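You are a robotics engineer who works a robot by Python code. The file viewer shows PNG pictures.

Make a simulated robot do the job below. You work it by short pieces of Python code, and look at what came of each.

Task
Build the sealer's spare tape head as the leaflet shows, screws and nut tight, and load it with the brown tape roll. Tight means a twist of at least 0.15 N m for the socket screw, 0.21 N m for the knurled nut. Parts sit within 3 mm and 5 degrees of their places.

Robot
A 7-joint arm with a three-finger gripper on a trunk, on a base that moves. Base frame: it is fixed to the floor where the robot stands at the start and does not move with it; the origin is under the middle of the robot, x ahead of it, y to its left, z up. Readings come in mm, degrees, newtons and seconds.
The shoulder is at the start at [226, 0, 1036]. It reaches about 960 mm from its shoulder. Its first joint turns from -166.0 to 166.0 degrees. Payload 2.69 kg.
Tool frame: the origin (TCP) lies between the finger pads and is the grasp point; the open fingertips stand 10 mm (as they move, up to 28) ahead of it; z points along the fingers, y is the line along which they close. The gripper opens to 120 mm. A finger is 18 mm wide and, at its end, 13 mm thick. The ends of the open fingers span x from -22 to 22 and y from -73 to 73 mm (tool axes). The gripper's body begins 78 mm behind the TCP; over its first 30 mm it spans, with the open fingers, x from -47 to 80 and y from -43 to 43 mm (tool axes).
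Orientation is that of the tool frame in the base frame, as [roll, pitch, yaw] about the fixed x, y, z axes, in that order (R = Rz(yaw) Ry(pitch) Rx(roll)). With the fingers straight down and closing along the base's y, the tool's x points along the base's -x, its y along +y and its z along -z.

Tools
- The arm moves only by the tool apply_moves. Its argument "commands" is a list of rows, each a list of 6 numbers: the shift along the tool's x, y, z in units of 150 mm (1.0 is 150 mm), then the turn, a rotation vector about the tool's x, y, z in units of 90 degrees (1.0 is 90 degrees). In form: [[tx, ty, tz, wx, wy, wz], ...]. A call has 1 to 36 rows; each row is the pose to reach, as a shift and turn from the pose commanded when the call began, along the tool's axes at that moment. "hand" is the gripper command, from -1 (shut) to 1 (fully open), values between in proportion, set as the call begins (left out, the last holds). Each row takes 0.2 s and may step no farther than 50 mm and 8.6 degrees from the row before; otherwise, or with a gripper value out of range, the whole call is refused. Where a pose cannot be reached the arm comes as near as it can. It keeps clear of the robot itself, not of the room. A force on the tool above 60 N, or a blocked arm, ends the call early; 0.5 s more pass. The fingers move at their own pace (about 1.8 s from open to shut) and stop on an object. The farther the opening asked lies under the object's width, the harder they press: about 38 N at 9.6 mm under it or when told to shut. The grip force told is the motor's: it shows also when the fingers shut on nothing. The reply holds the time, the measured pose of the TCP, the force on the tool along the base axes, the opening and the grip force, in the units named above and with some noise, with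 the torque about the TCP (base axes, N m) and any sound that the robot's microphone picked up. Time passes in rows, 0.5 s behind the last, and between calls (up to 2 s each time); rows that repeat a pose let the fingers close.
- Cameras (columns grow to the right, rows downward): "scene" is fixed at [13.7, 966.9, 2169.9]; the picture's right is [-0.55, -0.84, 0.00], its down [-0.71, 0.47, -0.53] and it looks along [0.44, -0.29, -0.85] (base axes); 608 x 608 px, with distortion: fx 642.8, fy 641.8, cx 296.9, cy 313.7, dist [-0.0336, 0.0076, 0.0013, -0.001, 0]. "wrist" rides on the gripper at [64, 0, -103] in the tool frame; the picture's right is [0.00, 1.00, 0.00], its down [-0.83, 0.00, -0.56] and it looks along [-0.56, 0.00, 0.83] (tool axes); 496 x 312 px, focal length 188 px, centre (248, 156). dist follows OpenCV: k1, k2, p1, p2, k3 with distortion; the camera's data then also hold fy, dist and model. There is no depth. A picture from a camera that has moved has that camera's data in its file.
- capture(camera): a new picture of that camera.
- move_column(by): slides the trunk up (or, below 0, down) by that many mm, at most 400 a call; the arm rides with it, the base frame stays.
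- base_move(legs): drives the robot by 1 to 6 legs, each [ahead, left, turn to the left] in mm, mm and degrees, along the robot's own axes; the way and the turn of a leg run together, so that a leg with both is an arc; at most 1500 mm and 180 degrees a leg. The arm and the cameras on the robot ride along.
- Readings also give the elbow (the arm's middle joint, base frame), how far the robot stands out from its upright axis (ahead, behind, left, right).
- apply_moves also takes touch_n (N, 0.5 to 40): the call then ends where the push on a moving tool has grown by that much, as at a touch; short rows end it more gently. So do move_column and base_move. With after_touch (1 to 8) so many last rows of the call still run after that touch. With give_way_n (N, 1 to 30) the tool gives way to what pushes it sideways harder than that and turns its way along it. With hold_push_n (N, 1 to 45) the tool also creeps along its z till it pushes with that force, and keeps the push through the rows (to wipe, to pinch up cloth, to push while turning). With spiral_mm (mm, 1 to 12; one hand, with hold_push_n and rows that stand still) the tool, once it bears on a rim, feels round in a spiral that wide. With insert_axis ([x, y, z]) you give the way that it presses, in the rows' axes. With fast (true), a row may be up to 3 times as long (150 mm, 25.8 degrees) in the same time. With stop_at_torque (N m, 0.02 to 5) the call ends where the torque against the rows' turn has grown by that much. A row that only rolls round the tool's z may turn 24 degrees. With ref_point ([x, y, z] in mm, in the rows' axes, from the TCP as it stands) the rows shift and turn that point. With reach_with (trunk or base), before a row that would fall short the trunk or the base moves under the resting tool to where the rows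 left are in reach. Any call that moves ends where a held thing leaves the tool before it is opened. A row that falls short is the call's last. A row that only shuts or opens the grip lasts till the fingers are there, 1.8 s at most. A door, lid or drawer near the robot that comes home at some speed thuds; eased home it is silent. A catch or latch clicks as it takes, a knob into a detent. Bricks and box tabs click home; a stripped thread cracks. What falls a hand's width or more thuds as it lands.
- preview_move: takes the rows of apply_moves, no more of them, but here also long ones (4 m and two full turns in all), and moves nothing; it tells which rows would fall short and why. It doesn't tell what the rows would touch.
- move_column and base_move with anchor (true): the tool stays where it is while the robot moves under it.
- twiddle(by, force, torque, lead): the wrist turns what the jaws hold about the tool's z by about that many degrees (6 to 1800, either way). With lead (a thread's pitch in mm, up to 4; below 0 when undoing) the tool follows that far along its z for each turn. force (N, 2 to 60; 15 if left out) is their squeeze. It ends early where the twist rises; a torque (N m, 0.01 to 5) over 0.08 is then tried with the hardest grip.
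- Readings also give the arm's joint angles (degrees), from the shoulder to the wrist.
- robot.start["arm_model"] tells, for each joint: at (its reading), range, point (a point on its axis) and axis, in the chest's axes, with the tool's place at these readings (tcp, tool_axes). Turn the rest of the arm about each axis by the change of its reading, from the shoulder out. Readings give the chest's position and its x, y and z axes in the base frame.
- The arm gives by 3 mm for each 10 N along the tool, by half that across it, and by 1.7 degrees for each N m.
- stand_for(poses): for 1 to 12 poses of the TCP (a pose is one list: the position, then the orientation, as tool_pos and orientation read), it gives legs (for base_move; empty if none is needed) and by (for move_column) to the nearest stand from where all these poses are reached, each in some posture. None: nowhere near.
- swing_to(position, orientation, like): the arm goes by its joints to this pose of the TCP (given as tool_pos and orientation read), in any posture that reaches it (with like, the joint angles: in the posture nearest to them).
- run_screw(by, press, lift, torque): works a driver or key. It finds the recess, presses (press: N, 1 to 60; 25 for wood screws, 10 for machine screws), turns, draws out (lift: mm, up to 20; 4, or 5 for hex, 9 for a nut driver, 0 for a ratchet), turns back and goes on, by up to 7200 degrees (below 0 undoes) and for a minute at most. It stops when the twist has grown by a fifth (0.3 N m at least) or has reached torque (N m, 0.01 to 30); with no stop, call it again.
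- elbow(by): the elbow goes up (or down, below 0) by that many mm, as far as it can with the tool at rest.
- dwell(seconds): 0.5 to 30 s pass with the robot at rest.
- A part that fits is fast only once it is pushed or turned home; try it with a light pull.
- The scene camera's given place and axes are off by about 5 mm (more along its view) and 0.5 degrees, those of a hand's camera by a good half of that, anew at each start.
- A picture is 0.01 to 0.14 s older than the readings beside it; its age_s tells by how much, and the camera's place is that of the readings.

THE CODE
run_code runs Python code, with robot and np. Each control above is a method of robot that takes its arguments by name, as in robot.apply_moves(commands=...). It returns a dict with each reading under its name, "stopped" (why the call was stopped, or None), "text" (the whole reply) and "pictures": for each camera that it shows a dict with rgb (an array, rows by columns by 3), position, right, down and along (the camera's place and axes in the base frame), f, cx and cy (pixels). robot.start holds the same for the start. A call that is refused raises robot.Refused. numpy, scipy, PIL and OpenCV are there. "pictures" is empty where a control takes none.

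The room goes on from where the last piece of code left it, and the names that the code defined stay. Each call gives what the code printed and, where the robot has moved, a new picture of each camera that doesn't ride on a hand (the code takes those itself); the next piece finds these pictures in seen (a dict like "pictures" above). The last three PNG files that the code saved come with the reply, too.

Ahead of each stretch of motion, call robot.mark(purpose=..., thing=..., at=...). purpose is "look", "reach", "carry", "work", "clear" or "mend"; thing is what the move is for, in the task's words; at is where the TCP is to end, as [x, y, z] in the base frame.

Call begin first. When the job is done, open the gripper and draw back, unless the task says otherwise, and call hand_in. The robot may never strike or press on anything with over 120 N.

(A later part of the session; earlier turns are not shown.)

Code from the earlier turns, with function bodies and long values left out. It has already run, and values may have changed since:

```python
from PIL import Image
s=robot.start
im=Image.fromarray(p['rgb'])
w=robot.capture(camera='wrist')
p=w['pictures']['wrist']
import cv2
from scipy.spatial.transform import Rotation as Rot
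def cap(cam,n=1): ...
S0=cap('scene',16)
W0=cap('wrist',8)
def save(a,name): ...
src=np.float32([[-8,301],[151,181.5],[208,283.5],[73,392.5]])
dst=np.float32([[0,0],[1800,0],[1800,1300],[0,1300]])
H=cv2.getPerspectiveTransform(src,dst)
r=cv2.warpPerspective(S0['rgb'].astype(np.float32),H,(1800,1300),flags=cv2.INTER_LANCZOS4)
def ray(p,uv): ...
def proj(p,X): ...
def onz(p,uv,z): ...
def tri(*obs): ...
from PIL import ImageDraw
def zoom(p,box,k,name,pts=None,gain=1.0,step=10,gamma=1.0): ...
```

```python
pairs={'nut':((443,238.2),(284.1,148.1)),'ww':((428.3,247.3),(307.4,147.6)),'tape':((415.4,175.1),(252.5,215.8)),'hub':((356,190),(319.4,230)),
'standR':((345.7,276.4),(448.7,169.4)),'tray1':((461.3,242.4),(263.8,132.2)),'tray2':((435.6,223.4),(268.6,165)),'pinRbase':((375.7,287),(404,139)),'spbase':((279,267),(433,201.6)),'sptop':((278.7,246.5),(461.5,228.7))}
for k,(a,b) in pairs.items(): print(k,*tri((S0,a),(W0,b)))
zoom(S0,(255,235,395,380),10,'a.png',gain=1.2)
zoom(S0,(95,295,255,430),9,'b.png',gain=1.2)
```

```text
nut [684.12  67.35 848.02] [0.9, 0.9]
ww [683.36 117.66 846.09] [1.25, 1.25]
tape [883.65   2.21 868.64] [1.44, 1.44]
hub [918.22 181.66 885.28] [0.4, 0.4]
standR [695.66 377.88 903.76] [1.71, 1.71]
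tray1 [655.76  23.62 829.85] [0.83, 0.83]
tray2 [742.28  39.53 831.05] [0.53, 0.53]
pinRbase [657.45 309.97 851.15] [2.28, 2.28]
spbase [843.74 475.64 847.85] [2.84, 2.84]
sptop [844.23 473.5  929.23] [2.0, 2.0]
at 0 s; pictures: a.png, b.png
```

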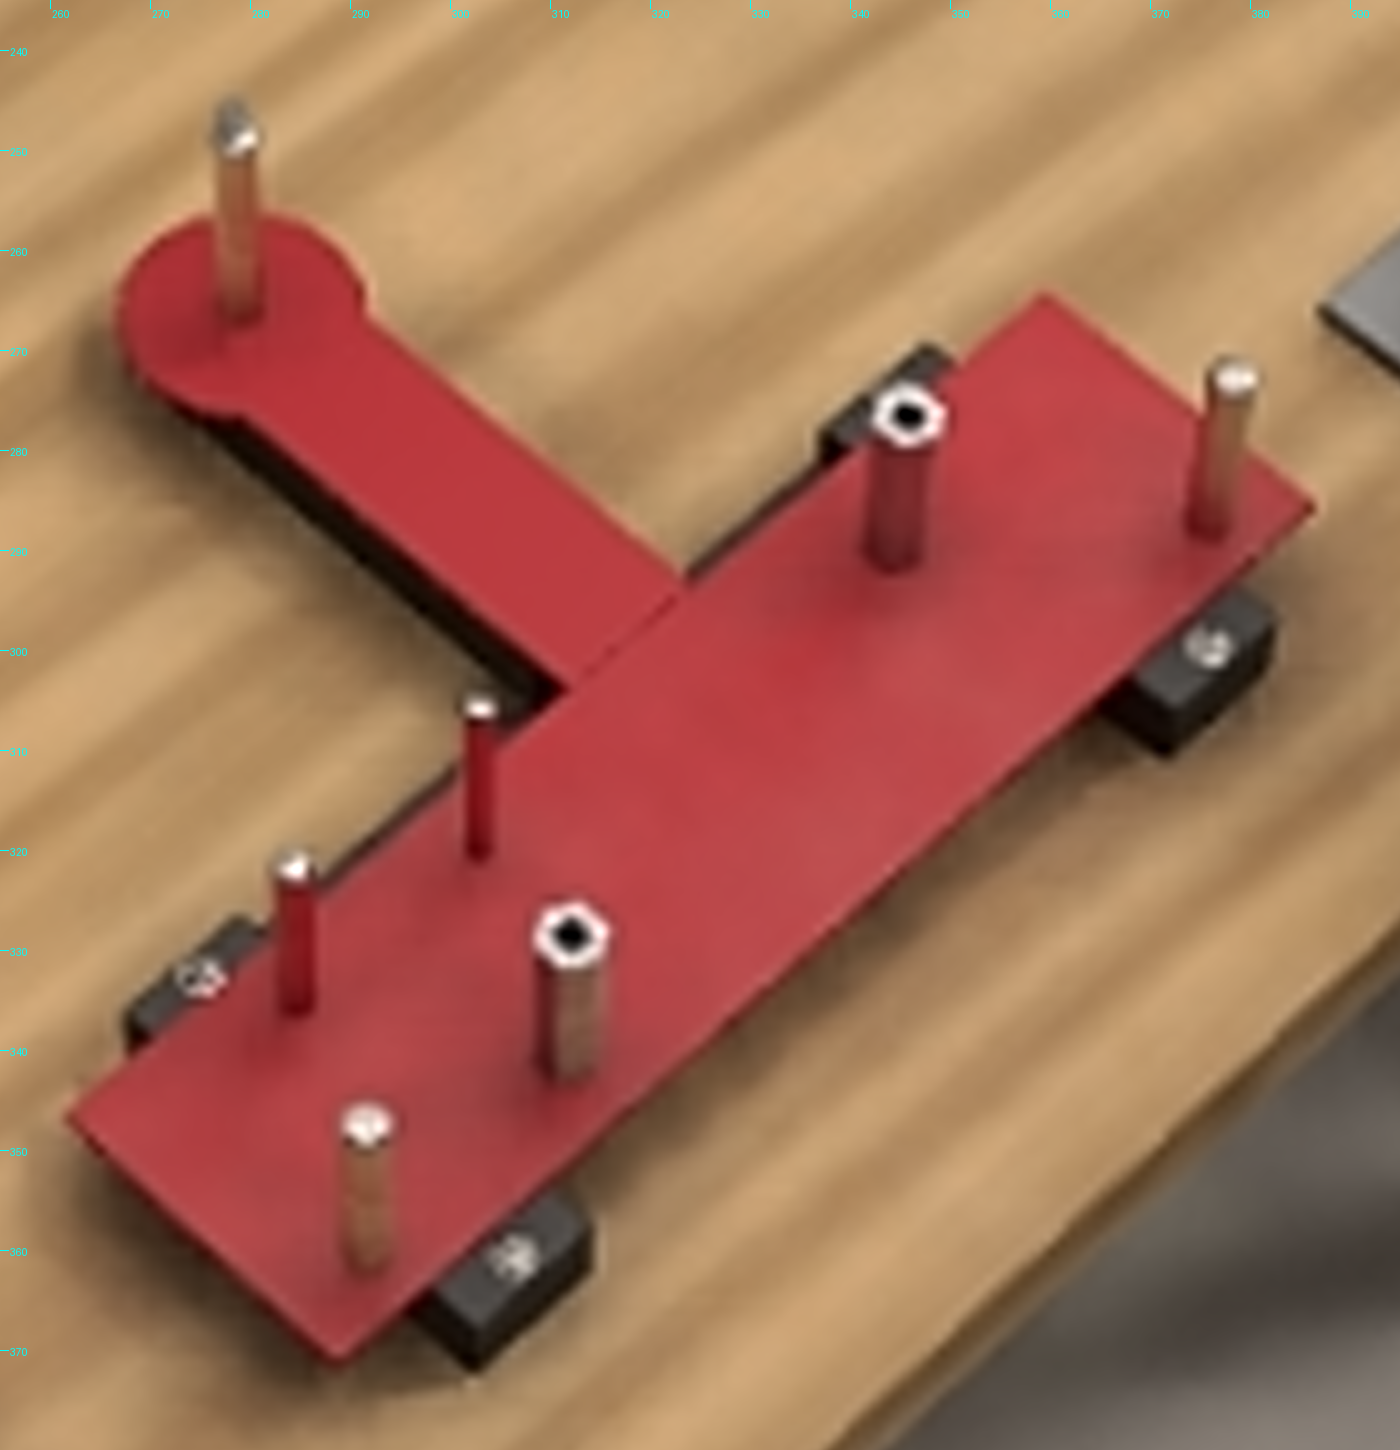

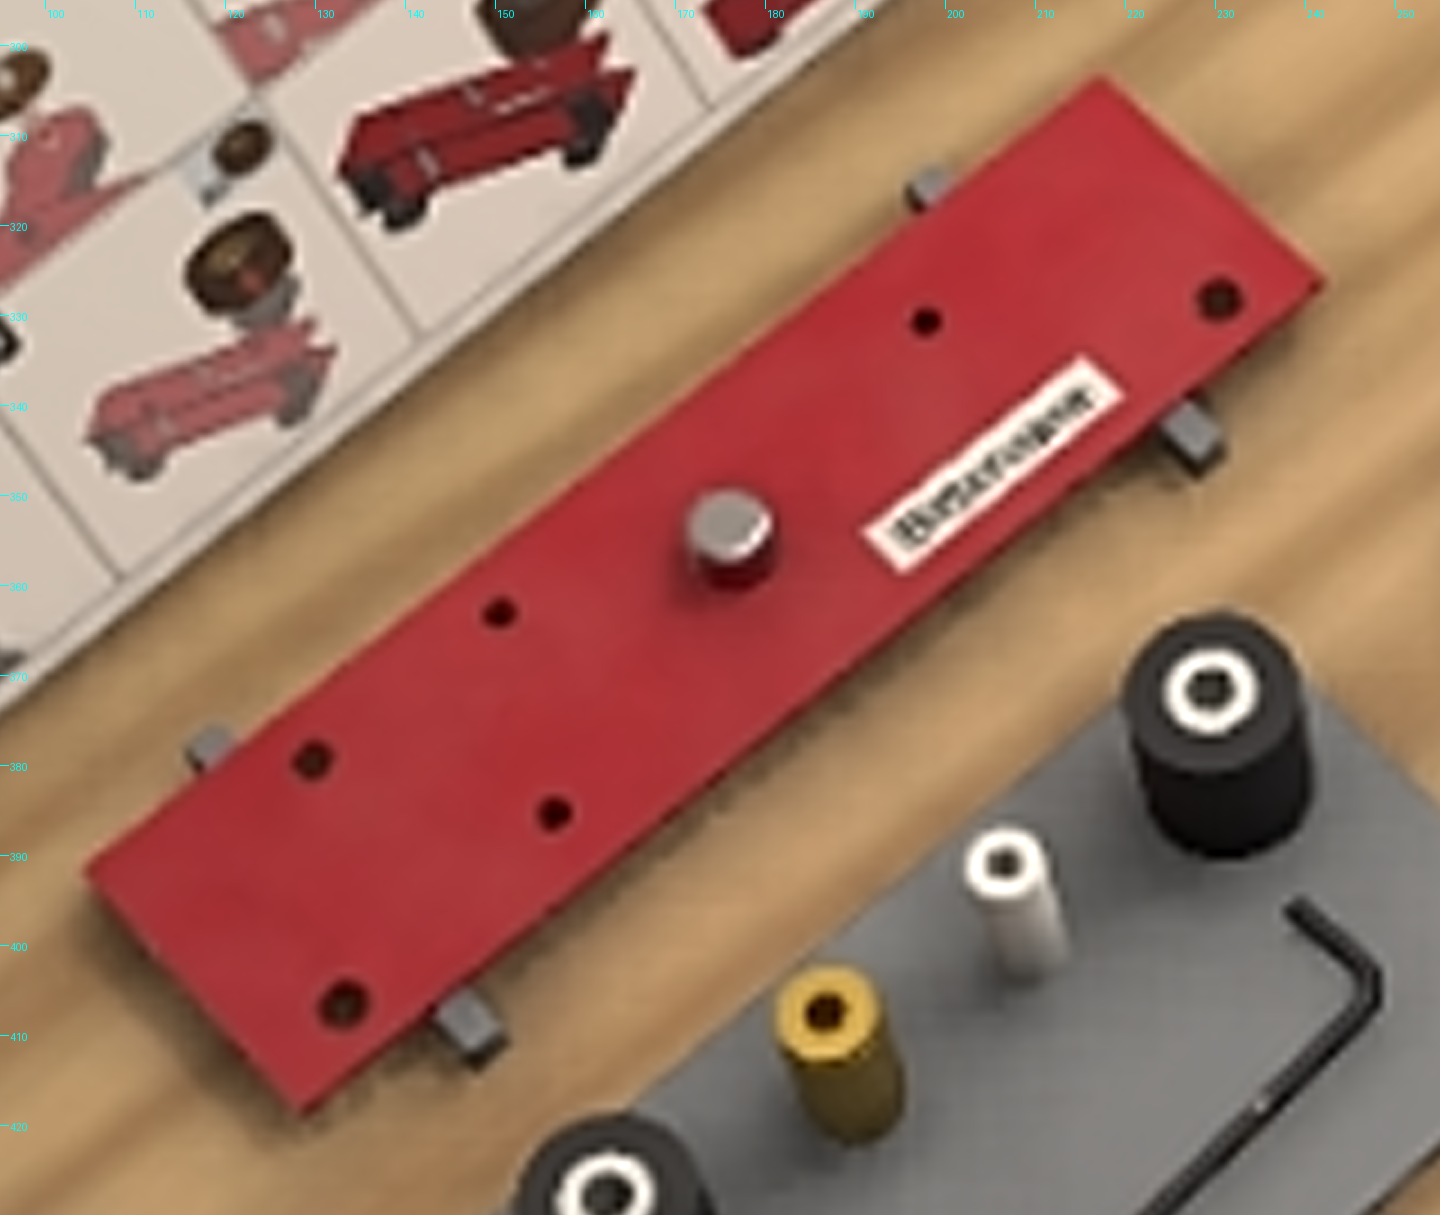

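```python
def ortho(p,z,xr,yr,k,name=None,gain=1.0,step=10,pts=None,gamma=1.0):
    # picture: up = +x, left = +y
    xs=np.arange(xr[1],xr[0],-1/k); ys=np.arange(yr[1],yr[0],-1/k)
    Y,X=np.meshgrid(ys,xs)
    P=np.stack([X.ravel(),Y.ravel(),np.full(X.size,z)],1)-p['position']
    c=np.stack([P@p['right'],P@p['down'],P@p['along']],1)
    x=c[:,0]/c[:,2];y=c[:,1]/c[:,2]
    if 'dist' in p:
        k1,k2,p1,p2,k3=p['dist'];r2=x*x+y*y;f=1+k1*r2+k2*r2*r2
        x,y=x*f+2*p1*x*y+p2*(r2+2*x*x),y*f+p1*(r2+2*y*y)+2*p2*x*y
    u=(x*p['f']+p['cx']).reshape(X.shape).astype(np.float32);v=(y*p.get('fy',p['f'])+p['cy']).reshape(X.shape).astype(np.float32)
    r=cv2.remap(p['rgb'].astype(np.float32),u,v,cv2.INTER_CUBIC)
    r=255*(np.clip(r*gain,0,255)/255)**gamma
    im=Image.fromarray(r.astype(np.uint8));d=ImageDraw.Draw(im)
    for yy in range(int(np.ceil(yr[0]/step))*step,int(yr[1]),step):
        U=(yr[1]-yy)*k;d.line([(U,0),(U,8)],fill=(0,255,255));d.text((U+2,8),str(yy),fill=(0,255,255))
    for xx in range(int(np.ceil(xr[0]/step))*step,int(xr[1]),step):
        V=(xr[1]-xx)*k;d.line([(0,V),(8,V)],fill=(0,255,255));d.text((10,V-4),str(xx),fill=(0,255,255))
    if pts is not None:
        for q in np.atleast_2d(pts):
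            U,V=(yr[1]-q[1])*k,(xr[1]-q[0])*k;d.ellipse([U-2,V-2,U+2,V+2],fill=(0,255,0))
    if name: im.save(name)
    return im
ortho(S0,828,(400,1250),(-150,1250),1.2,'a.png',step=50)
pts={'rolA':((162.3,427.9),880),'brass':((186.7,407.3),880),'white':((206.5,390.8),880),'rolB':((229.4,371.6),880),
'rolAb':((166,436),830),'brassb':((190,416.2),830),'whiteb':((209,400),830),'rolBb':((231.5,381.3),830),
'scr1':((190.5,457.7),850),'scr2':((208.4,441.8),850),'keyend':((220.3,433.2),833),'keybend':((249,404.5),833),'keyshort':((238.6,395.6),833),
'pinL':((291.7,347.2),910),'pinR':((378.5,272.6),910),'pinBr':((284.5,321.4),910),'pinW':((303,305.6),910),'stL':((312.2,328.4),903),'stR':((345.7,276.4),903),
'pinLb':((291.8,360.3),850),'pinRb':((376,287.3),850),'pinBrb':((284.7,335.2),850),'pinWb':((302.9,320),850),
'c1':((261.5,346.5),850),'c2':((288.7,371.5),850),'c3':((386.6,285.6),850),'c4':((359.6,264),850),
'k1':((104.3,391.7),838),'k2':((128.5,418.6),838),'k3':((242.2,326.4),838),'k4':((217.3,303.1),838),'knob':((176,353.2),858),
'hL':((133.1,406.5),838),'hR':((230.4,328.2),838),'hBr':((129.7,379.4),838),'hW':((150.4,362.9),838),'hsL':((156.5,385.3),838),'hsR':((197.8,330.5),838)}
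for k,(uv,z) in pts.items(): print(k,onz(S0,uv,z))
```

```text
rolA [600.56 923.63 880.  ]
brass [613.96 857.58 880.  ]
white [624.72 802.52 880.  ]
rolB [637.82 736.68 880.  ]
rolAb [601.91 923.82 830.  ]
brassb [614.15 857.39 830.  ]
whiteb [625.26 802.58 830.  ]
rolBb [637.77 736.29 830.  ]
scr1 [521.05 903.35 850.  ]
scr2 [531.19 854.15 850.  ]
keyend [540.85 821.12 833.  ]
keybend [564.74 733.1  833.  ]
keyshort [596.47 741.49 833.  ]
pinL [599.42 595.12 910.  ]
pinR [656.1  308.86 910.  ]
pinBr [664.97 572.04 910.  ]
pinW [677.45 512.84 910.  ]
stL [617.99 527.08 903.  ]
stR [694.13 378.12 903.  ]
pinLb [598.22 596.11 850.  ]
pinRb [654.35 309.91 850.  ]
pinBrb [663.59 573.53 850.  ]
pinWb [674.98 514.19 850.  ]
c1 [667.79 635.46 850.  ]
c2 [577.91 617.84 850.  ]
c3 [643.93 284.75 850.  ]
c4 [734.52 301.44 850.  ]
k1 [770.38 992.65 838.  ]
k2 [680.5 975.  838. ]
k3 [746.39 642.2  838.  ]
k4 [837.66 659.2  838.  ]
knob [757.63 812.14 858.  ]
hL [701.28 953.7  838.  ]
hR [757.67 668.49 838.  ]
hBr [766.77 930.71 838.  ]
hW [779.  871.7 838. ]
hsL [719.47 885.93 838.  ]
hsR [795.2  737.11 838.  ]
at 0 s; pictures: a.png
```

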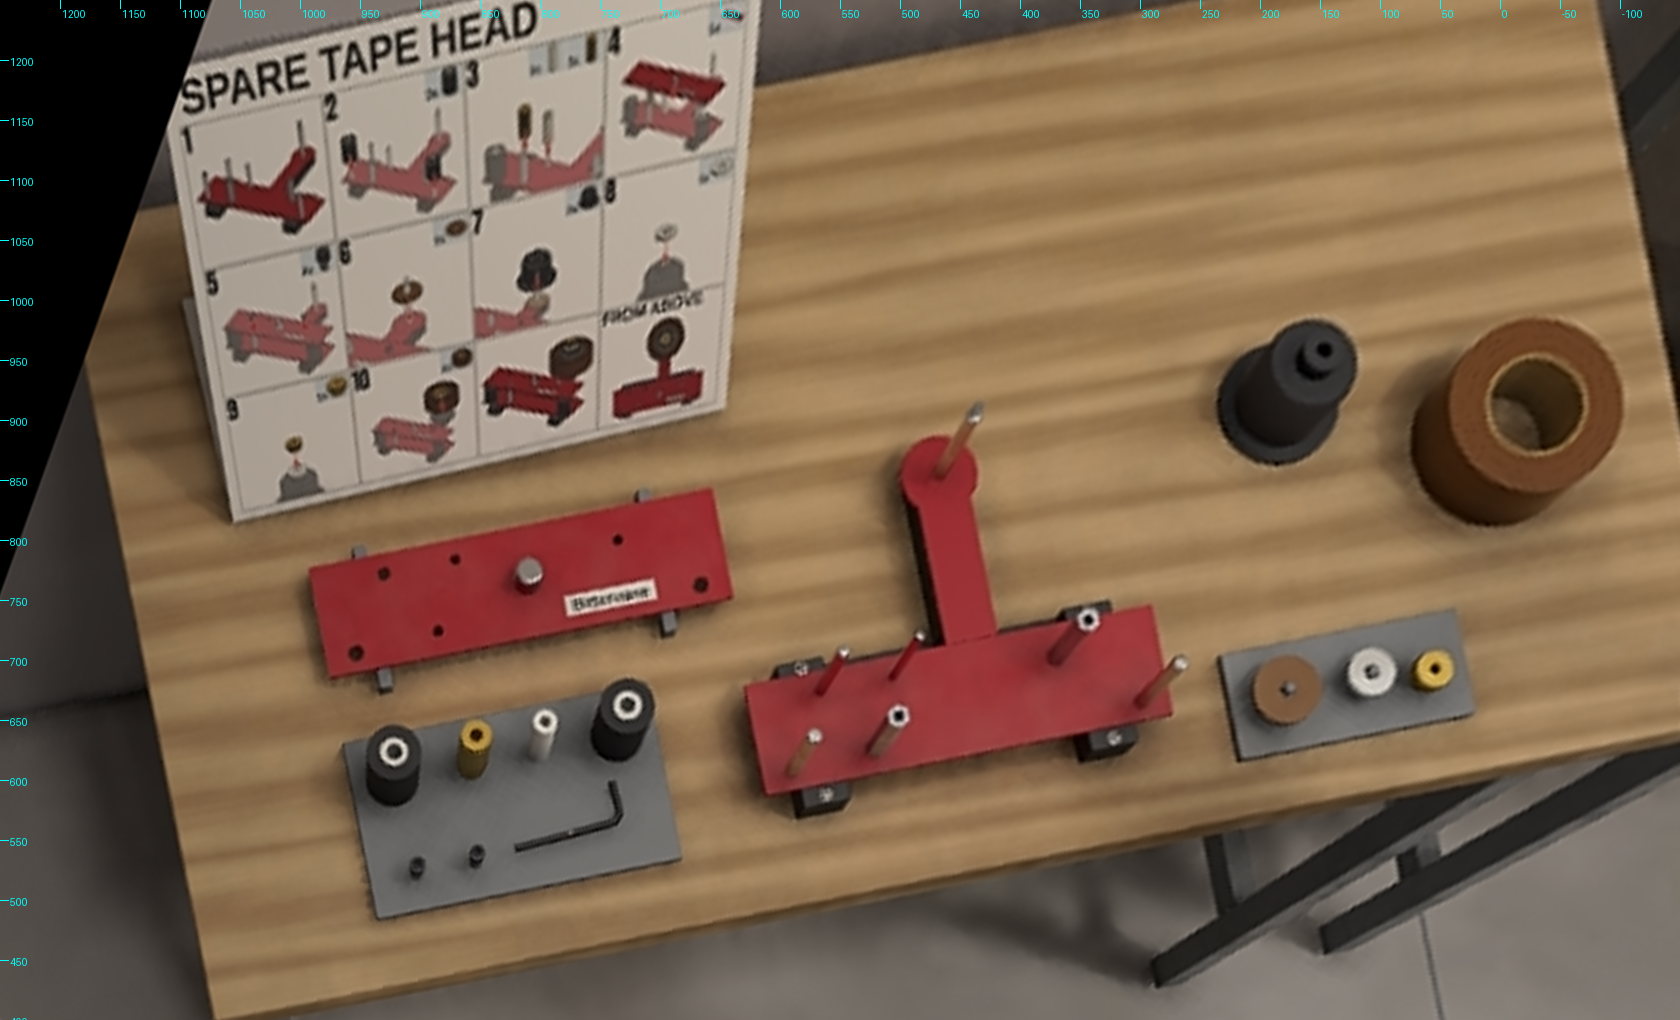

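```python
YAW=11.2
def Rtool(yaw=YAW,tilt=0): return Rot.from_euler('xyz',[180,0,180+yaw],degrees=True).as_matrix()
n_=np.array([np.cos(np.radians(YAW)),np.sin(np.radians(YAW)),0]); l_=np.array([-n_[1],n_[0],0])
P=[[601,924,880],[601,924,1000],[521,903,870],[758,812,870],[758,812,1000],[599,595,1000],[656,309,900],[844,475,870],[844,475,1030],[918,182,870],[918,182,1000],[884,2,860],[884,2,1000],[684,67,860]]
print(robot.stand_for(poses=[p+[180,0,180+YAW-360] for p in P[:2]+P[3:4]+P[5:]]))
C=np.array([656,460,0.])
for dn,dl in[(-540,-20),(-566,-20),(-520,-20)]:
    B=C+dn*n_+dl*l_; sh=B+231*n_+[0,0,1036]
    print(B,[int(np.linalg.norm(np.array(p)+[0,0,236]-sh)) for p in P])
print(robot.preview_move(commands=[[0,0,0.1,0,0,0]]))
```

```text
{'stopped': None, 'text': 'legs: [[300.0, 450.0, 0.0]]\nby: -100.0', 'legs': [[300.0, 450.0, 0.0]], 'by': -100.0, 'pictures': {}}
[130.17 335.49   0.  ] [601, 628, 552, 593, 622, 380, 323, 501, 547, 599, 627, 651, 679, 457]
[104.66 330.44   0.  ] [616, 643, 565, 614, 642, 399, 346, 527, 570, 621, 649, 669, 696, 472]
[149.79 339.38   0.  ] [590, 617, 543, 577, 607, 366, 306, 481, 528, 582, 611, 638, 666, 445]
{'stopped': None, 'text': 'every row is in reach', 'every row is in reach': '', 'pictures': {}}
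at 0 s; pictures: scene
```

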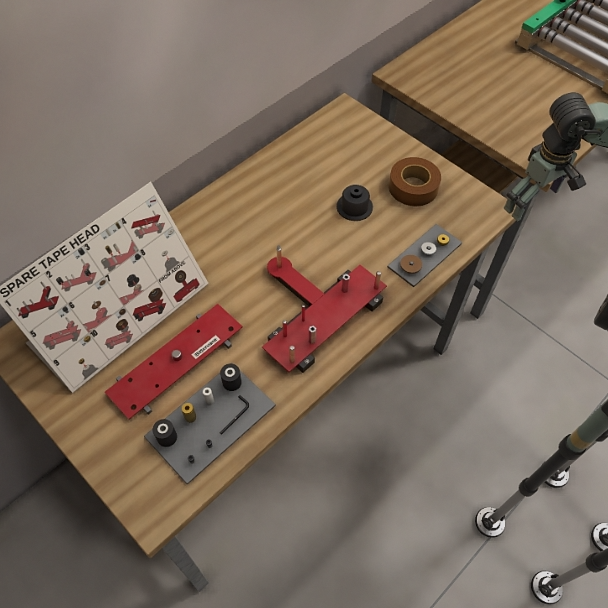

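```python
robot.mark(purpose='reach',thing='black roller',at=[668,428,1087])
r=robot.base_move(legs=[[169,321,10.9]])
print(r['text'])
W1=cap('wrist',8)
ps=[robot.capture(camera='wrist')['pictures']['wrist'] for _ in range(4)]
for p in ps: print(p['position'],p['along']*1000,p['age_s'])
zoom(W1,(0,0,496,312),3.5,'a.png',step=20)
```

```text
time_s: 3.3
tool_pos: [670.7, 430.4, 1086.7]
orientation: [179.9, 0.0, -169.1]
contact_force: [0.2, -0.3, 0.7]
wrist_torque: [-0.02, 0.02, 0.04]
grip_width: 119.9
grip_force: 0.1
joint angles: [68.2, 109.8, -51.9, 118.9, -52.1, 110.1, -115.4]
elbow: [563.5, 114.9, 1179.6]
trunk travel left (down, up): [-613.0, 0.0]
robot x, y, heading: [135.9, 335.4, 11.0]
stands out: [590.0, 306.0, 306.0, 363.0]
chest position: [261.0, 362.8, 1037.1]
chest axes: [[0.9815, 0.1913, -0.0001], [-0.1913, 0.9815, -0.0001], [0.0, 0.0002, 1.0]]
[ 608.3  418.5 1190.9] [ 545.1  106.3 -831.5] 0.12
[ 608.3  418.5 1190.9] [ 545.1  106.3 -831.5] 0.12
[ 608.3  418.5 1190.9] [ 545.1  106.3 -831.5] 0.12
[ 608.3  418.5 1190.9] [ 545.1  106.3 -831.5] 0.12
at 3 s; pictures: scene, a.png
```

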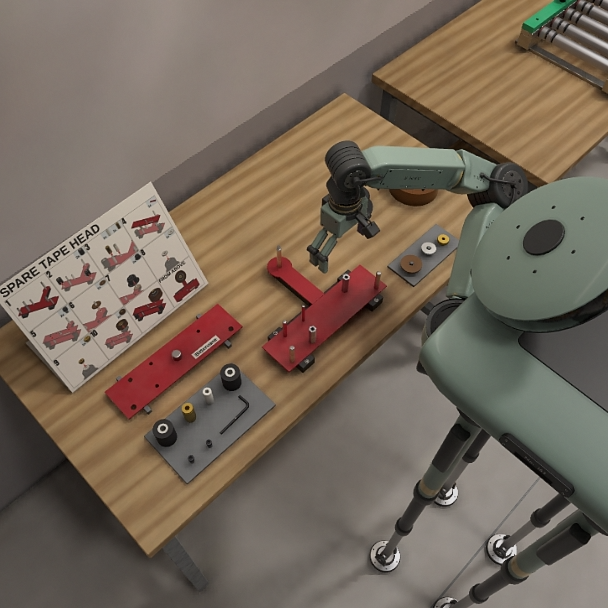

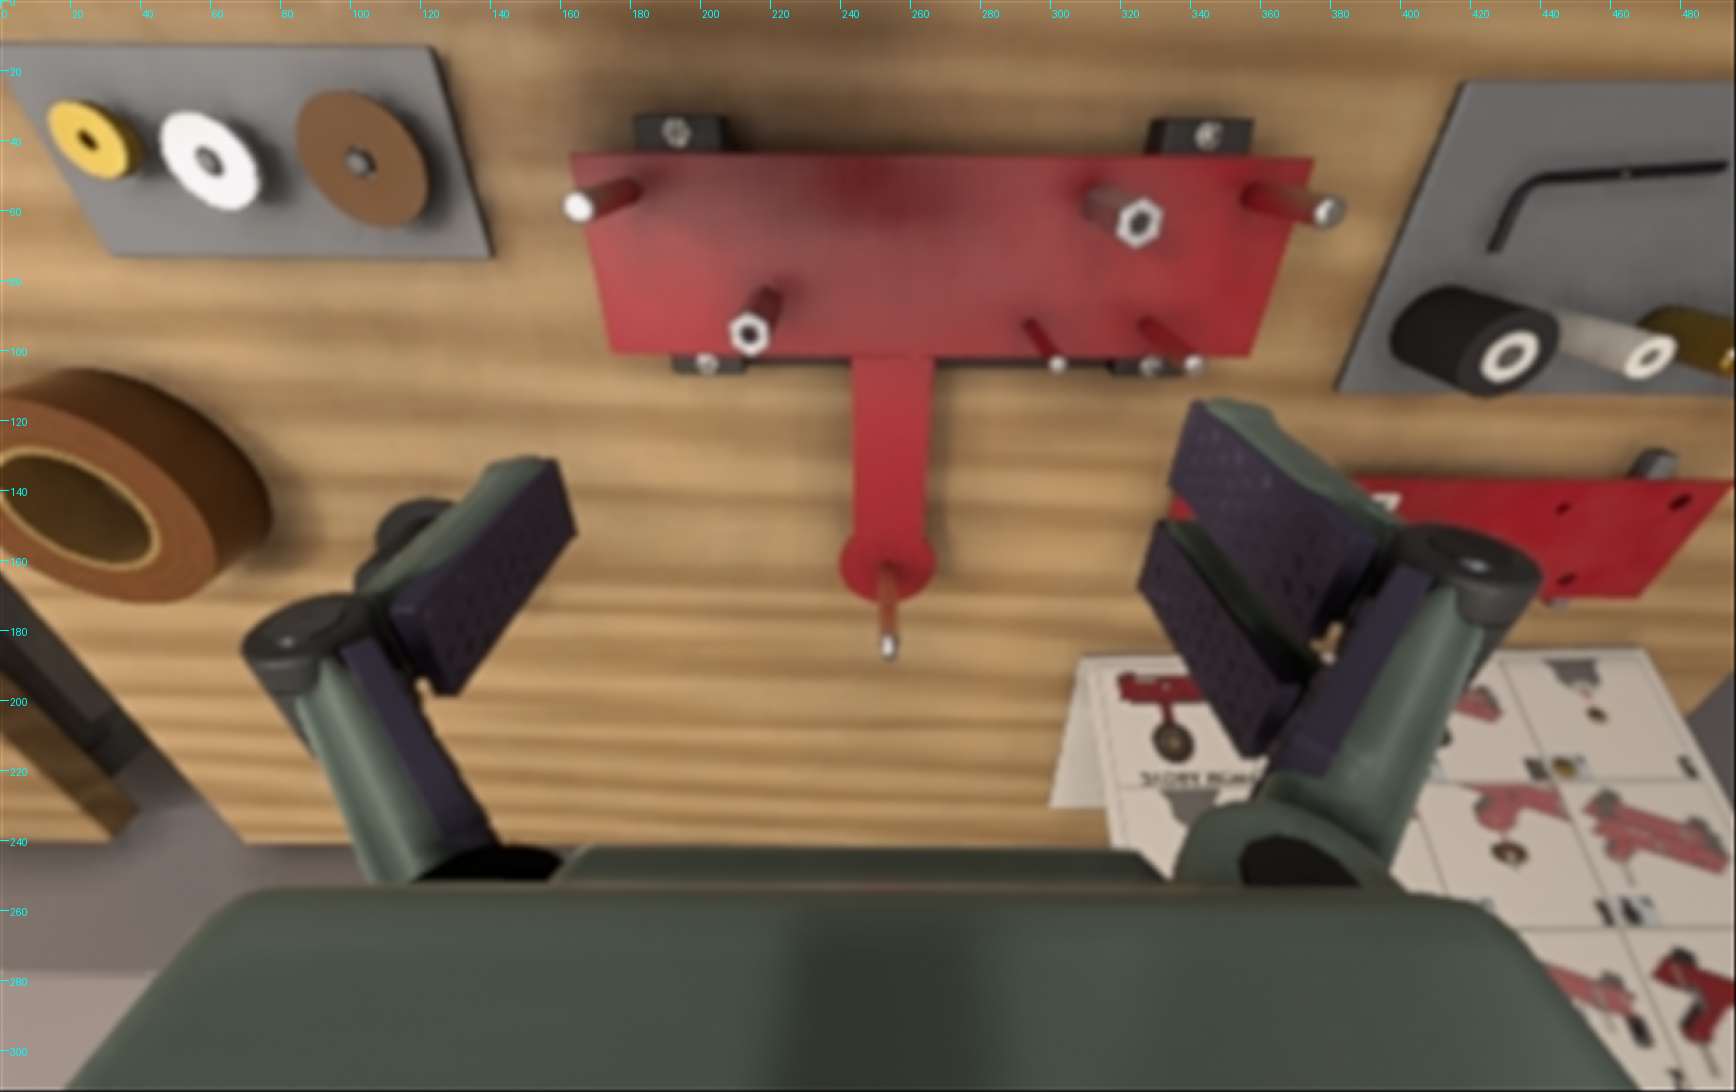

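```python
from scipy.spatial.transform import Slerp
ST={'r':r}
def pose(r=None):
    r=r or ST['r']; return np.array(r['tool_pos'],float),Rot.from_euler('xyz',r['orientation'],degrees=True).as_matrix()
def hand(w): return float(np.clip(w/60-1,-1,1))
def brief(r):
    print({k:r.get(k) for k in ('time_s','tool_pos','orientation','contact_force','wrist_torque','grip_width','grip_force','stopped','joint angles','elbow')})
    known=('time_s','tool_pos','orientation','contact_force','wrist_torque','grip_width','grip_force','joint angles','elbow','trunk travel','robot x','stands out','chest')
    for ln in r['text'].split('\n'):
        if not ln.startswith(known): print('  >>',ln)
def rounded(pts,rad):
    pts=[np.array(p,float) for p in pts]; out=[pts[0]]
    for a,b,c in zip(pts,pts[1:],pts[2:]):
        d1=np.linalg.norm(b-a);d2=np.linalg.norm(c-b)
        p=b+(a-b)/d1*min(rad,d1/2);q=b+(c-b)/d2*min(rad,d2/2)
        for t in np.linspace(0,1,12): out.append((1-t)**2*p+2*t*(1-t)*b+t*t*q)
    out.append(pts[-1]); return np.array(out)
def plan(way,R1=None,vmax=45,acc=16,rad=40,hold=0,p0=None,R0=None):
    pp,RR=pose(); p0=pp if p0 is None else p0; R0=RR if R0 is None else R0
    R1=Rtool() if R1 is None else R1
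    P=rounded([p0]+list(way),rad); s=np.r_[0,np.cumsum(np.linalg.norm(np.diff(P,axis=0),axis=1))]; L=s[-1]
    rv=Rot.from_matrix(R0.T@R1).as_rotvec(degrees=True); A=np.linalg.norm(rv)
    n=1
    while True:
        v=np.minimum(np.minimum(np.arange(1,n+1),np.arange(n,0,-1))*acc,vmax).astype(float)
        if v.sum()>=L and A*v.max()/v.sum()<8: break
        n+=1
    f=np.cumsum(v)/v.sum(); rows=[]
    for t in f:
        p=np.array([np.interp(t*L,s,P[:,i]) for i in range(3)])
        rows.append(list(R0.T@(p-p0)/150)+list(rv*t/90))
    rows+= [rows[-1]]*hold
    return [[float(x) for x in row] for row in rows]
def go(way,w=None,R1=None,vmax=45,acc=16,rad=40,hold=0,p0=None,R0=None,**kw):
    rows=plan(way,R1,vmax,acc,rad,hold,p0,R0)
    if w is not None: kw['hand']=hand(w)
    r=robot.apply_moves(commands=rows,**kw); ST['r']=r; brief(r); return r
def wcap(n=6):
    p=cap('wrist',n); p['tcp'],p['R']=pose(); p['w']=ST['r']['grip_width']
    print('cam in tool',p['R'].T@(p['position']-p['tcp'])); return p
W1['tcp'],W1['R']=pose(); W0['tcp'],W0['R']=pose(robot.start)
tgt=[637.8,736.6,950]
print(robot.preview_move(commands=plan([tgt]))['text'])
robot.mark(purpose='reach',thing='black roller',at=[638,737,880])
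r=go([tgt],w=64)
print(r['pictures'].keys())
W2=wcap()
zoom(W2,(0,0,496,312),3.5,'a.png',step=20)
```

```text
every row is in reach
{'time_s': 5.8, 'tool_pos': [638.5, 737.4, 948.2], 'orientation': [-179.6, -0.1, -168.5], 'contact_force': [0.0, 0.0, -0.6], 'wrist_torque': [0.02, 0.01, 0.0], 'grip_width': 64.2, 'grip_force': 0.0, 'stopped': None, 'joint angles': [16.7, 110.5, -81.8, 108.6, -67.9, 91.2, -86.8], 'elbow': [693.8, 381.4, 1167.2]}
  >> joints allow a turn about the tool's z of: [260.0, -90.0]
dict_keys([])
cam in tool [  65.1    -0.28 -104.69]
at 6 s; pictures: scene, a.png
```

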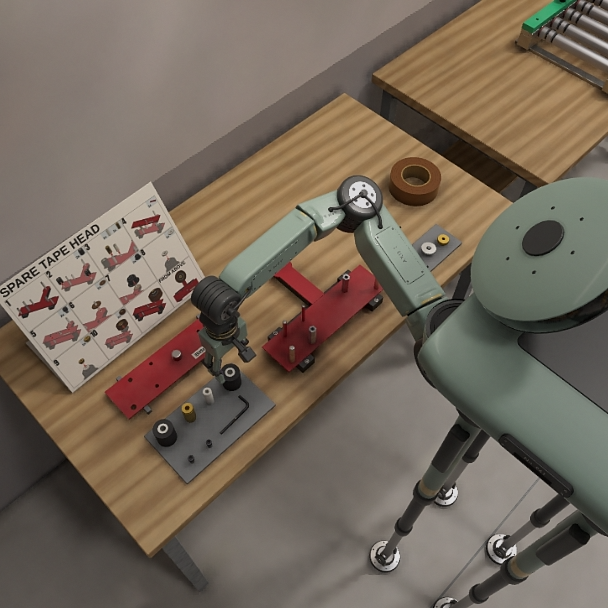

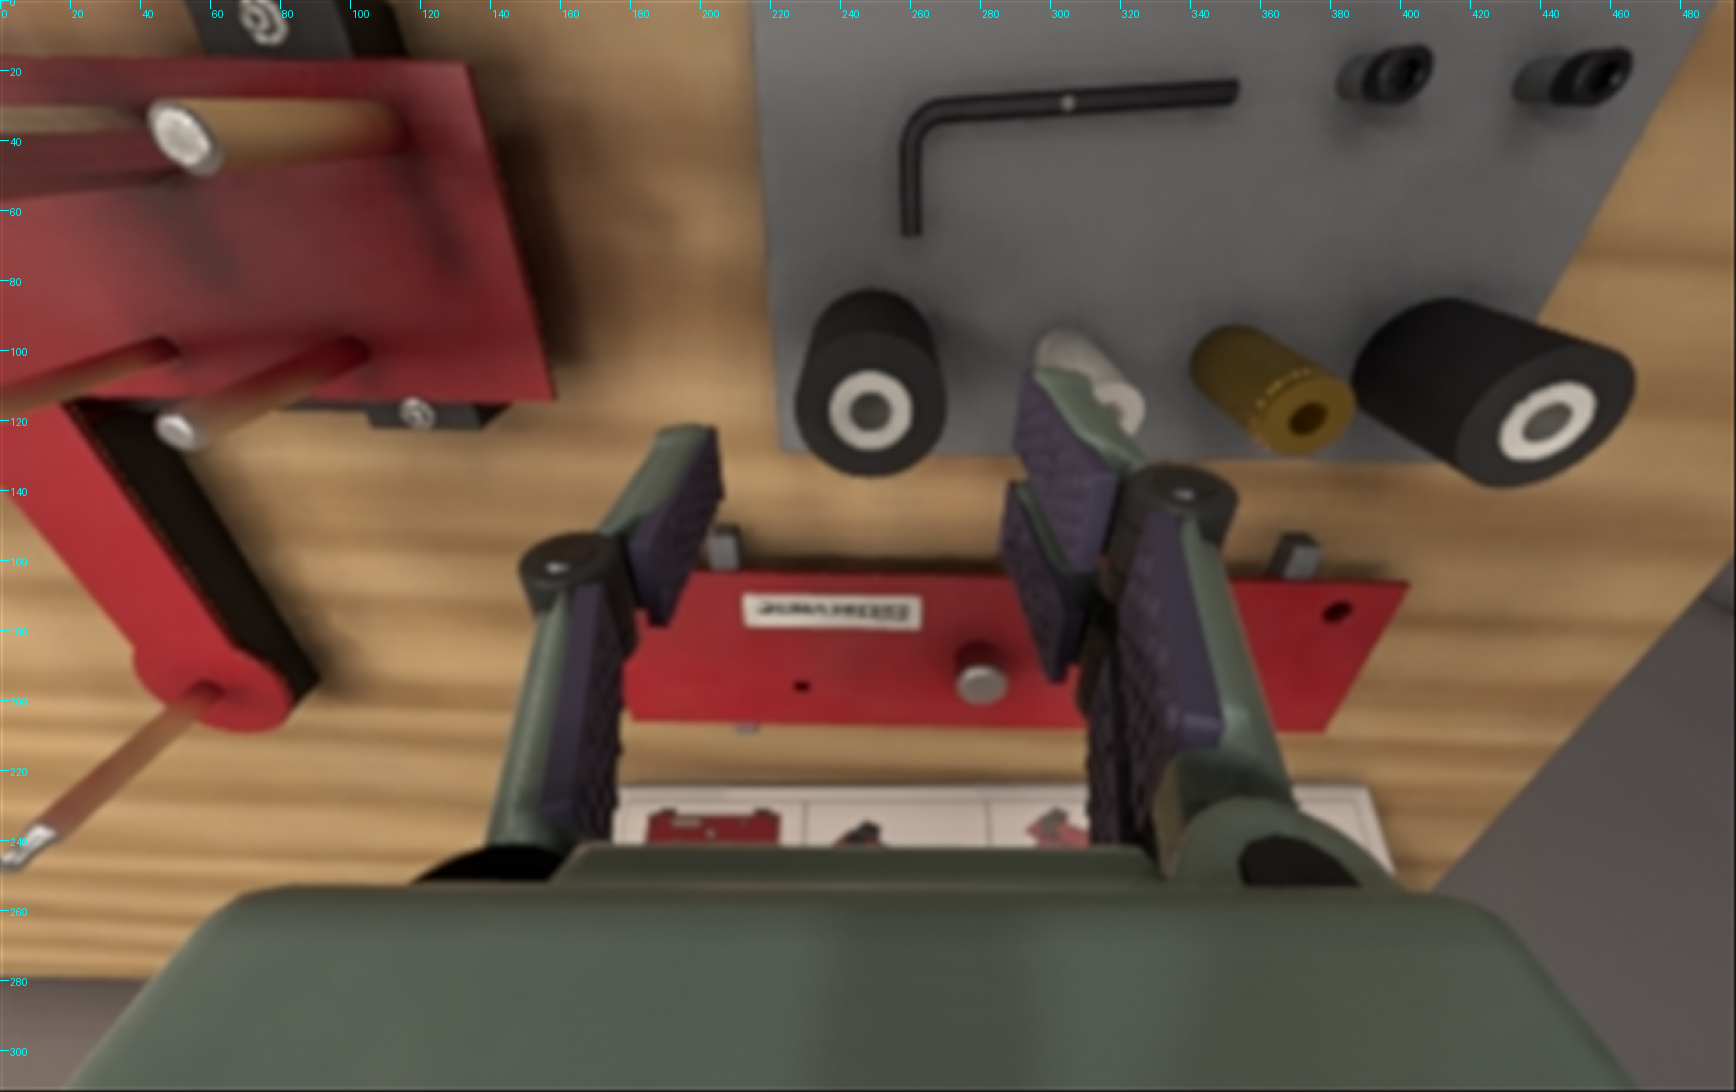

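```python
def Rc(p): return np.stack([p['right'],p['down'],p['along']],1)
for p in (W0,W1,W2):
    print(p['position'],p['tcp'],p['R'].T@(p['position']-p['tcp']),Rot.from_matrix(p['R'].T@Rc(p)).as_euler('zyx',degrees=True))
W2b=wcap(8)
p=W2b;print(p['position'],p['tcp'],p['R'].T@(p['position']-p['tcp']),Rot.from_matrix(p['R'].T@Rc(p)).as_euler('zyx',degrees=True))
print(np.abs(W2b['rgb']-W2['rgb']).mean())
zoom(W2b,(0,0,180,135),9,'a.png',gain=1.3)
zoom(W1,(150,25,400,115),7,'b.png',gain=1.1)
zoom(W2b,(210,0,496,145),6,'c.png',gain=1.5,gamma=0.7)
```

```text
[ 476.   -10.7 1191.7] [ 541.6  -10.2 1087. ] [  65.6    -0.61 -104.7 ] [ 89.55 -33.78  -0.2 ]
[ 608.3  418.5 1190.9] [ 670.7  430.4 1086.7] [  63.52    0.3  -104.2 ] [ 89.66 -33.74   0.01]
[ 574.8  724.9 1053. ] [638.5 737.4 948.2] [  65.1    -0.28 -104.69] [ 89.83 -33.76  -0.18]
cam in tool [  65.1    -0.28 -104.69]
[ 574.8  724.9 1053. ] [638.5 737.4 948.2] [  65.1    -0.28 -104.69] [ 89.83 -33.76  -0.18]
2.682875486082391
at 6 s; pictures: a.png, b.png, c.png
```

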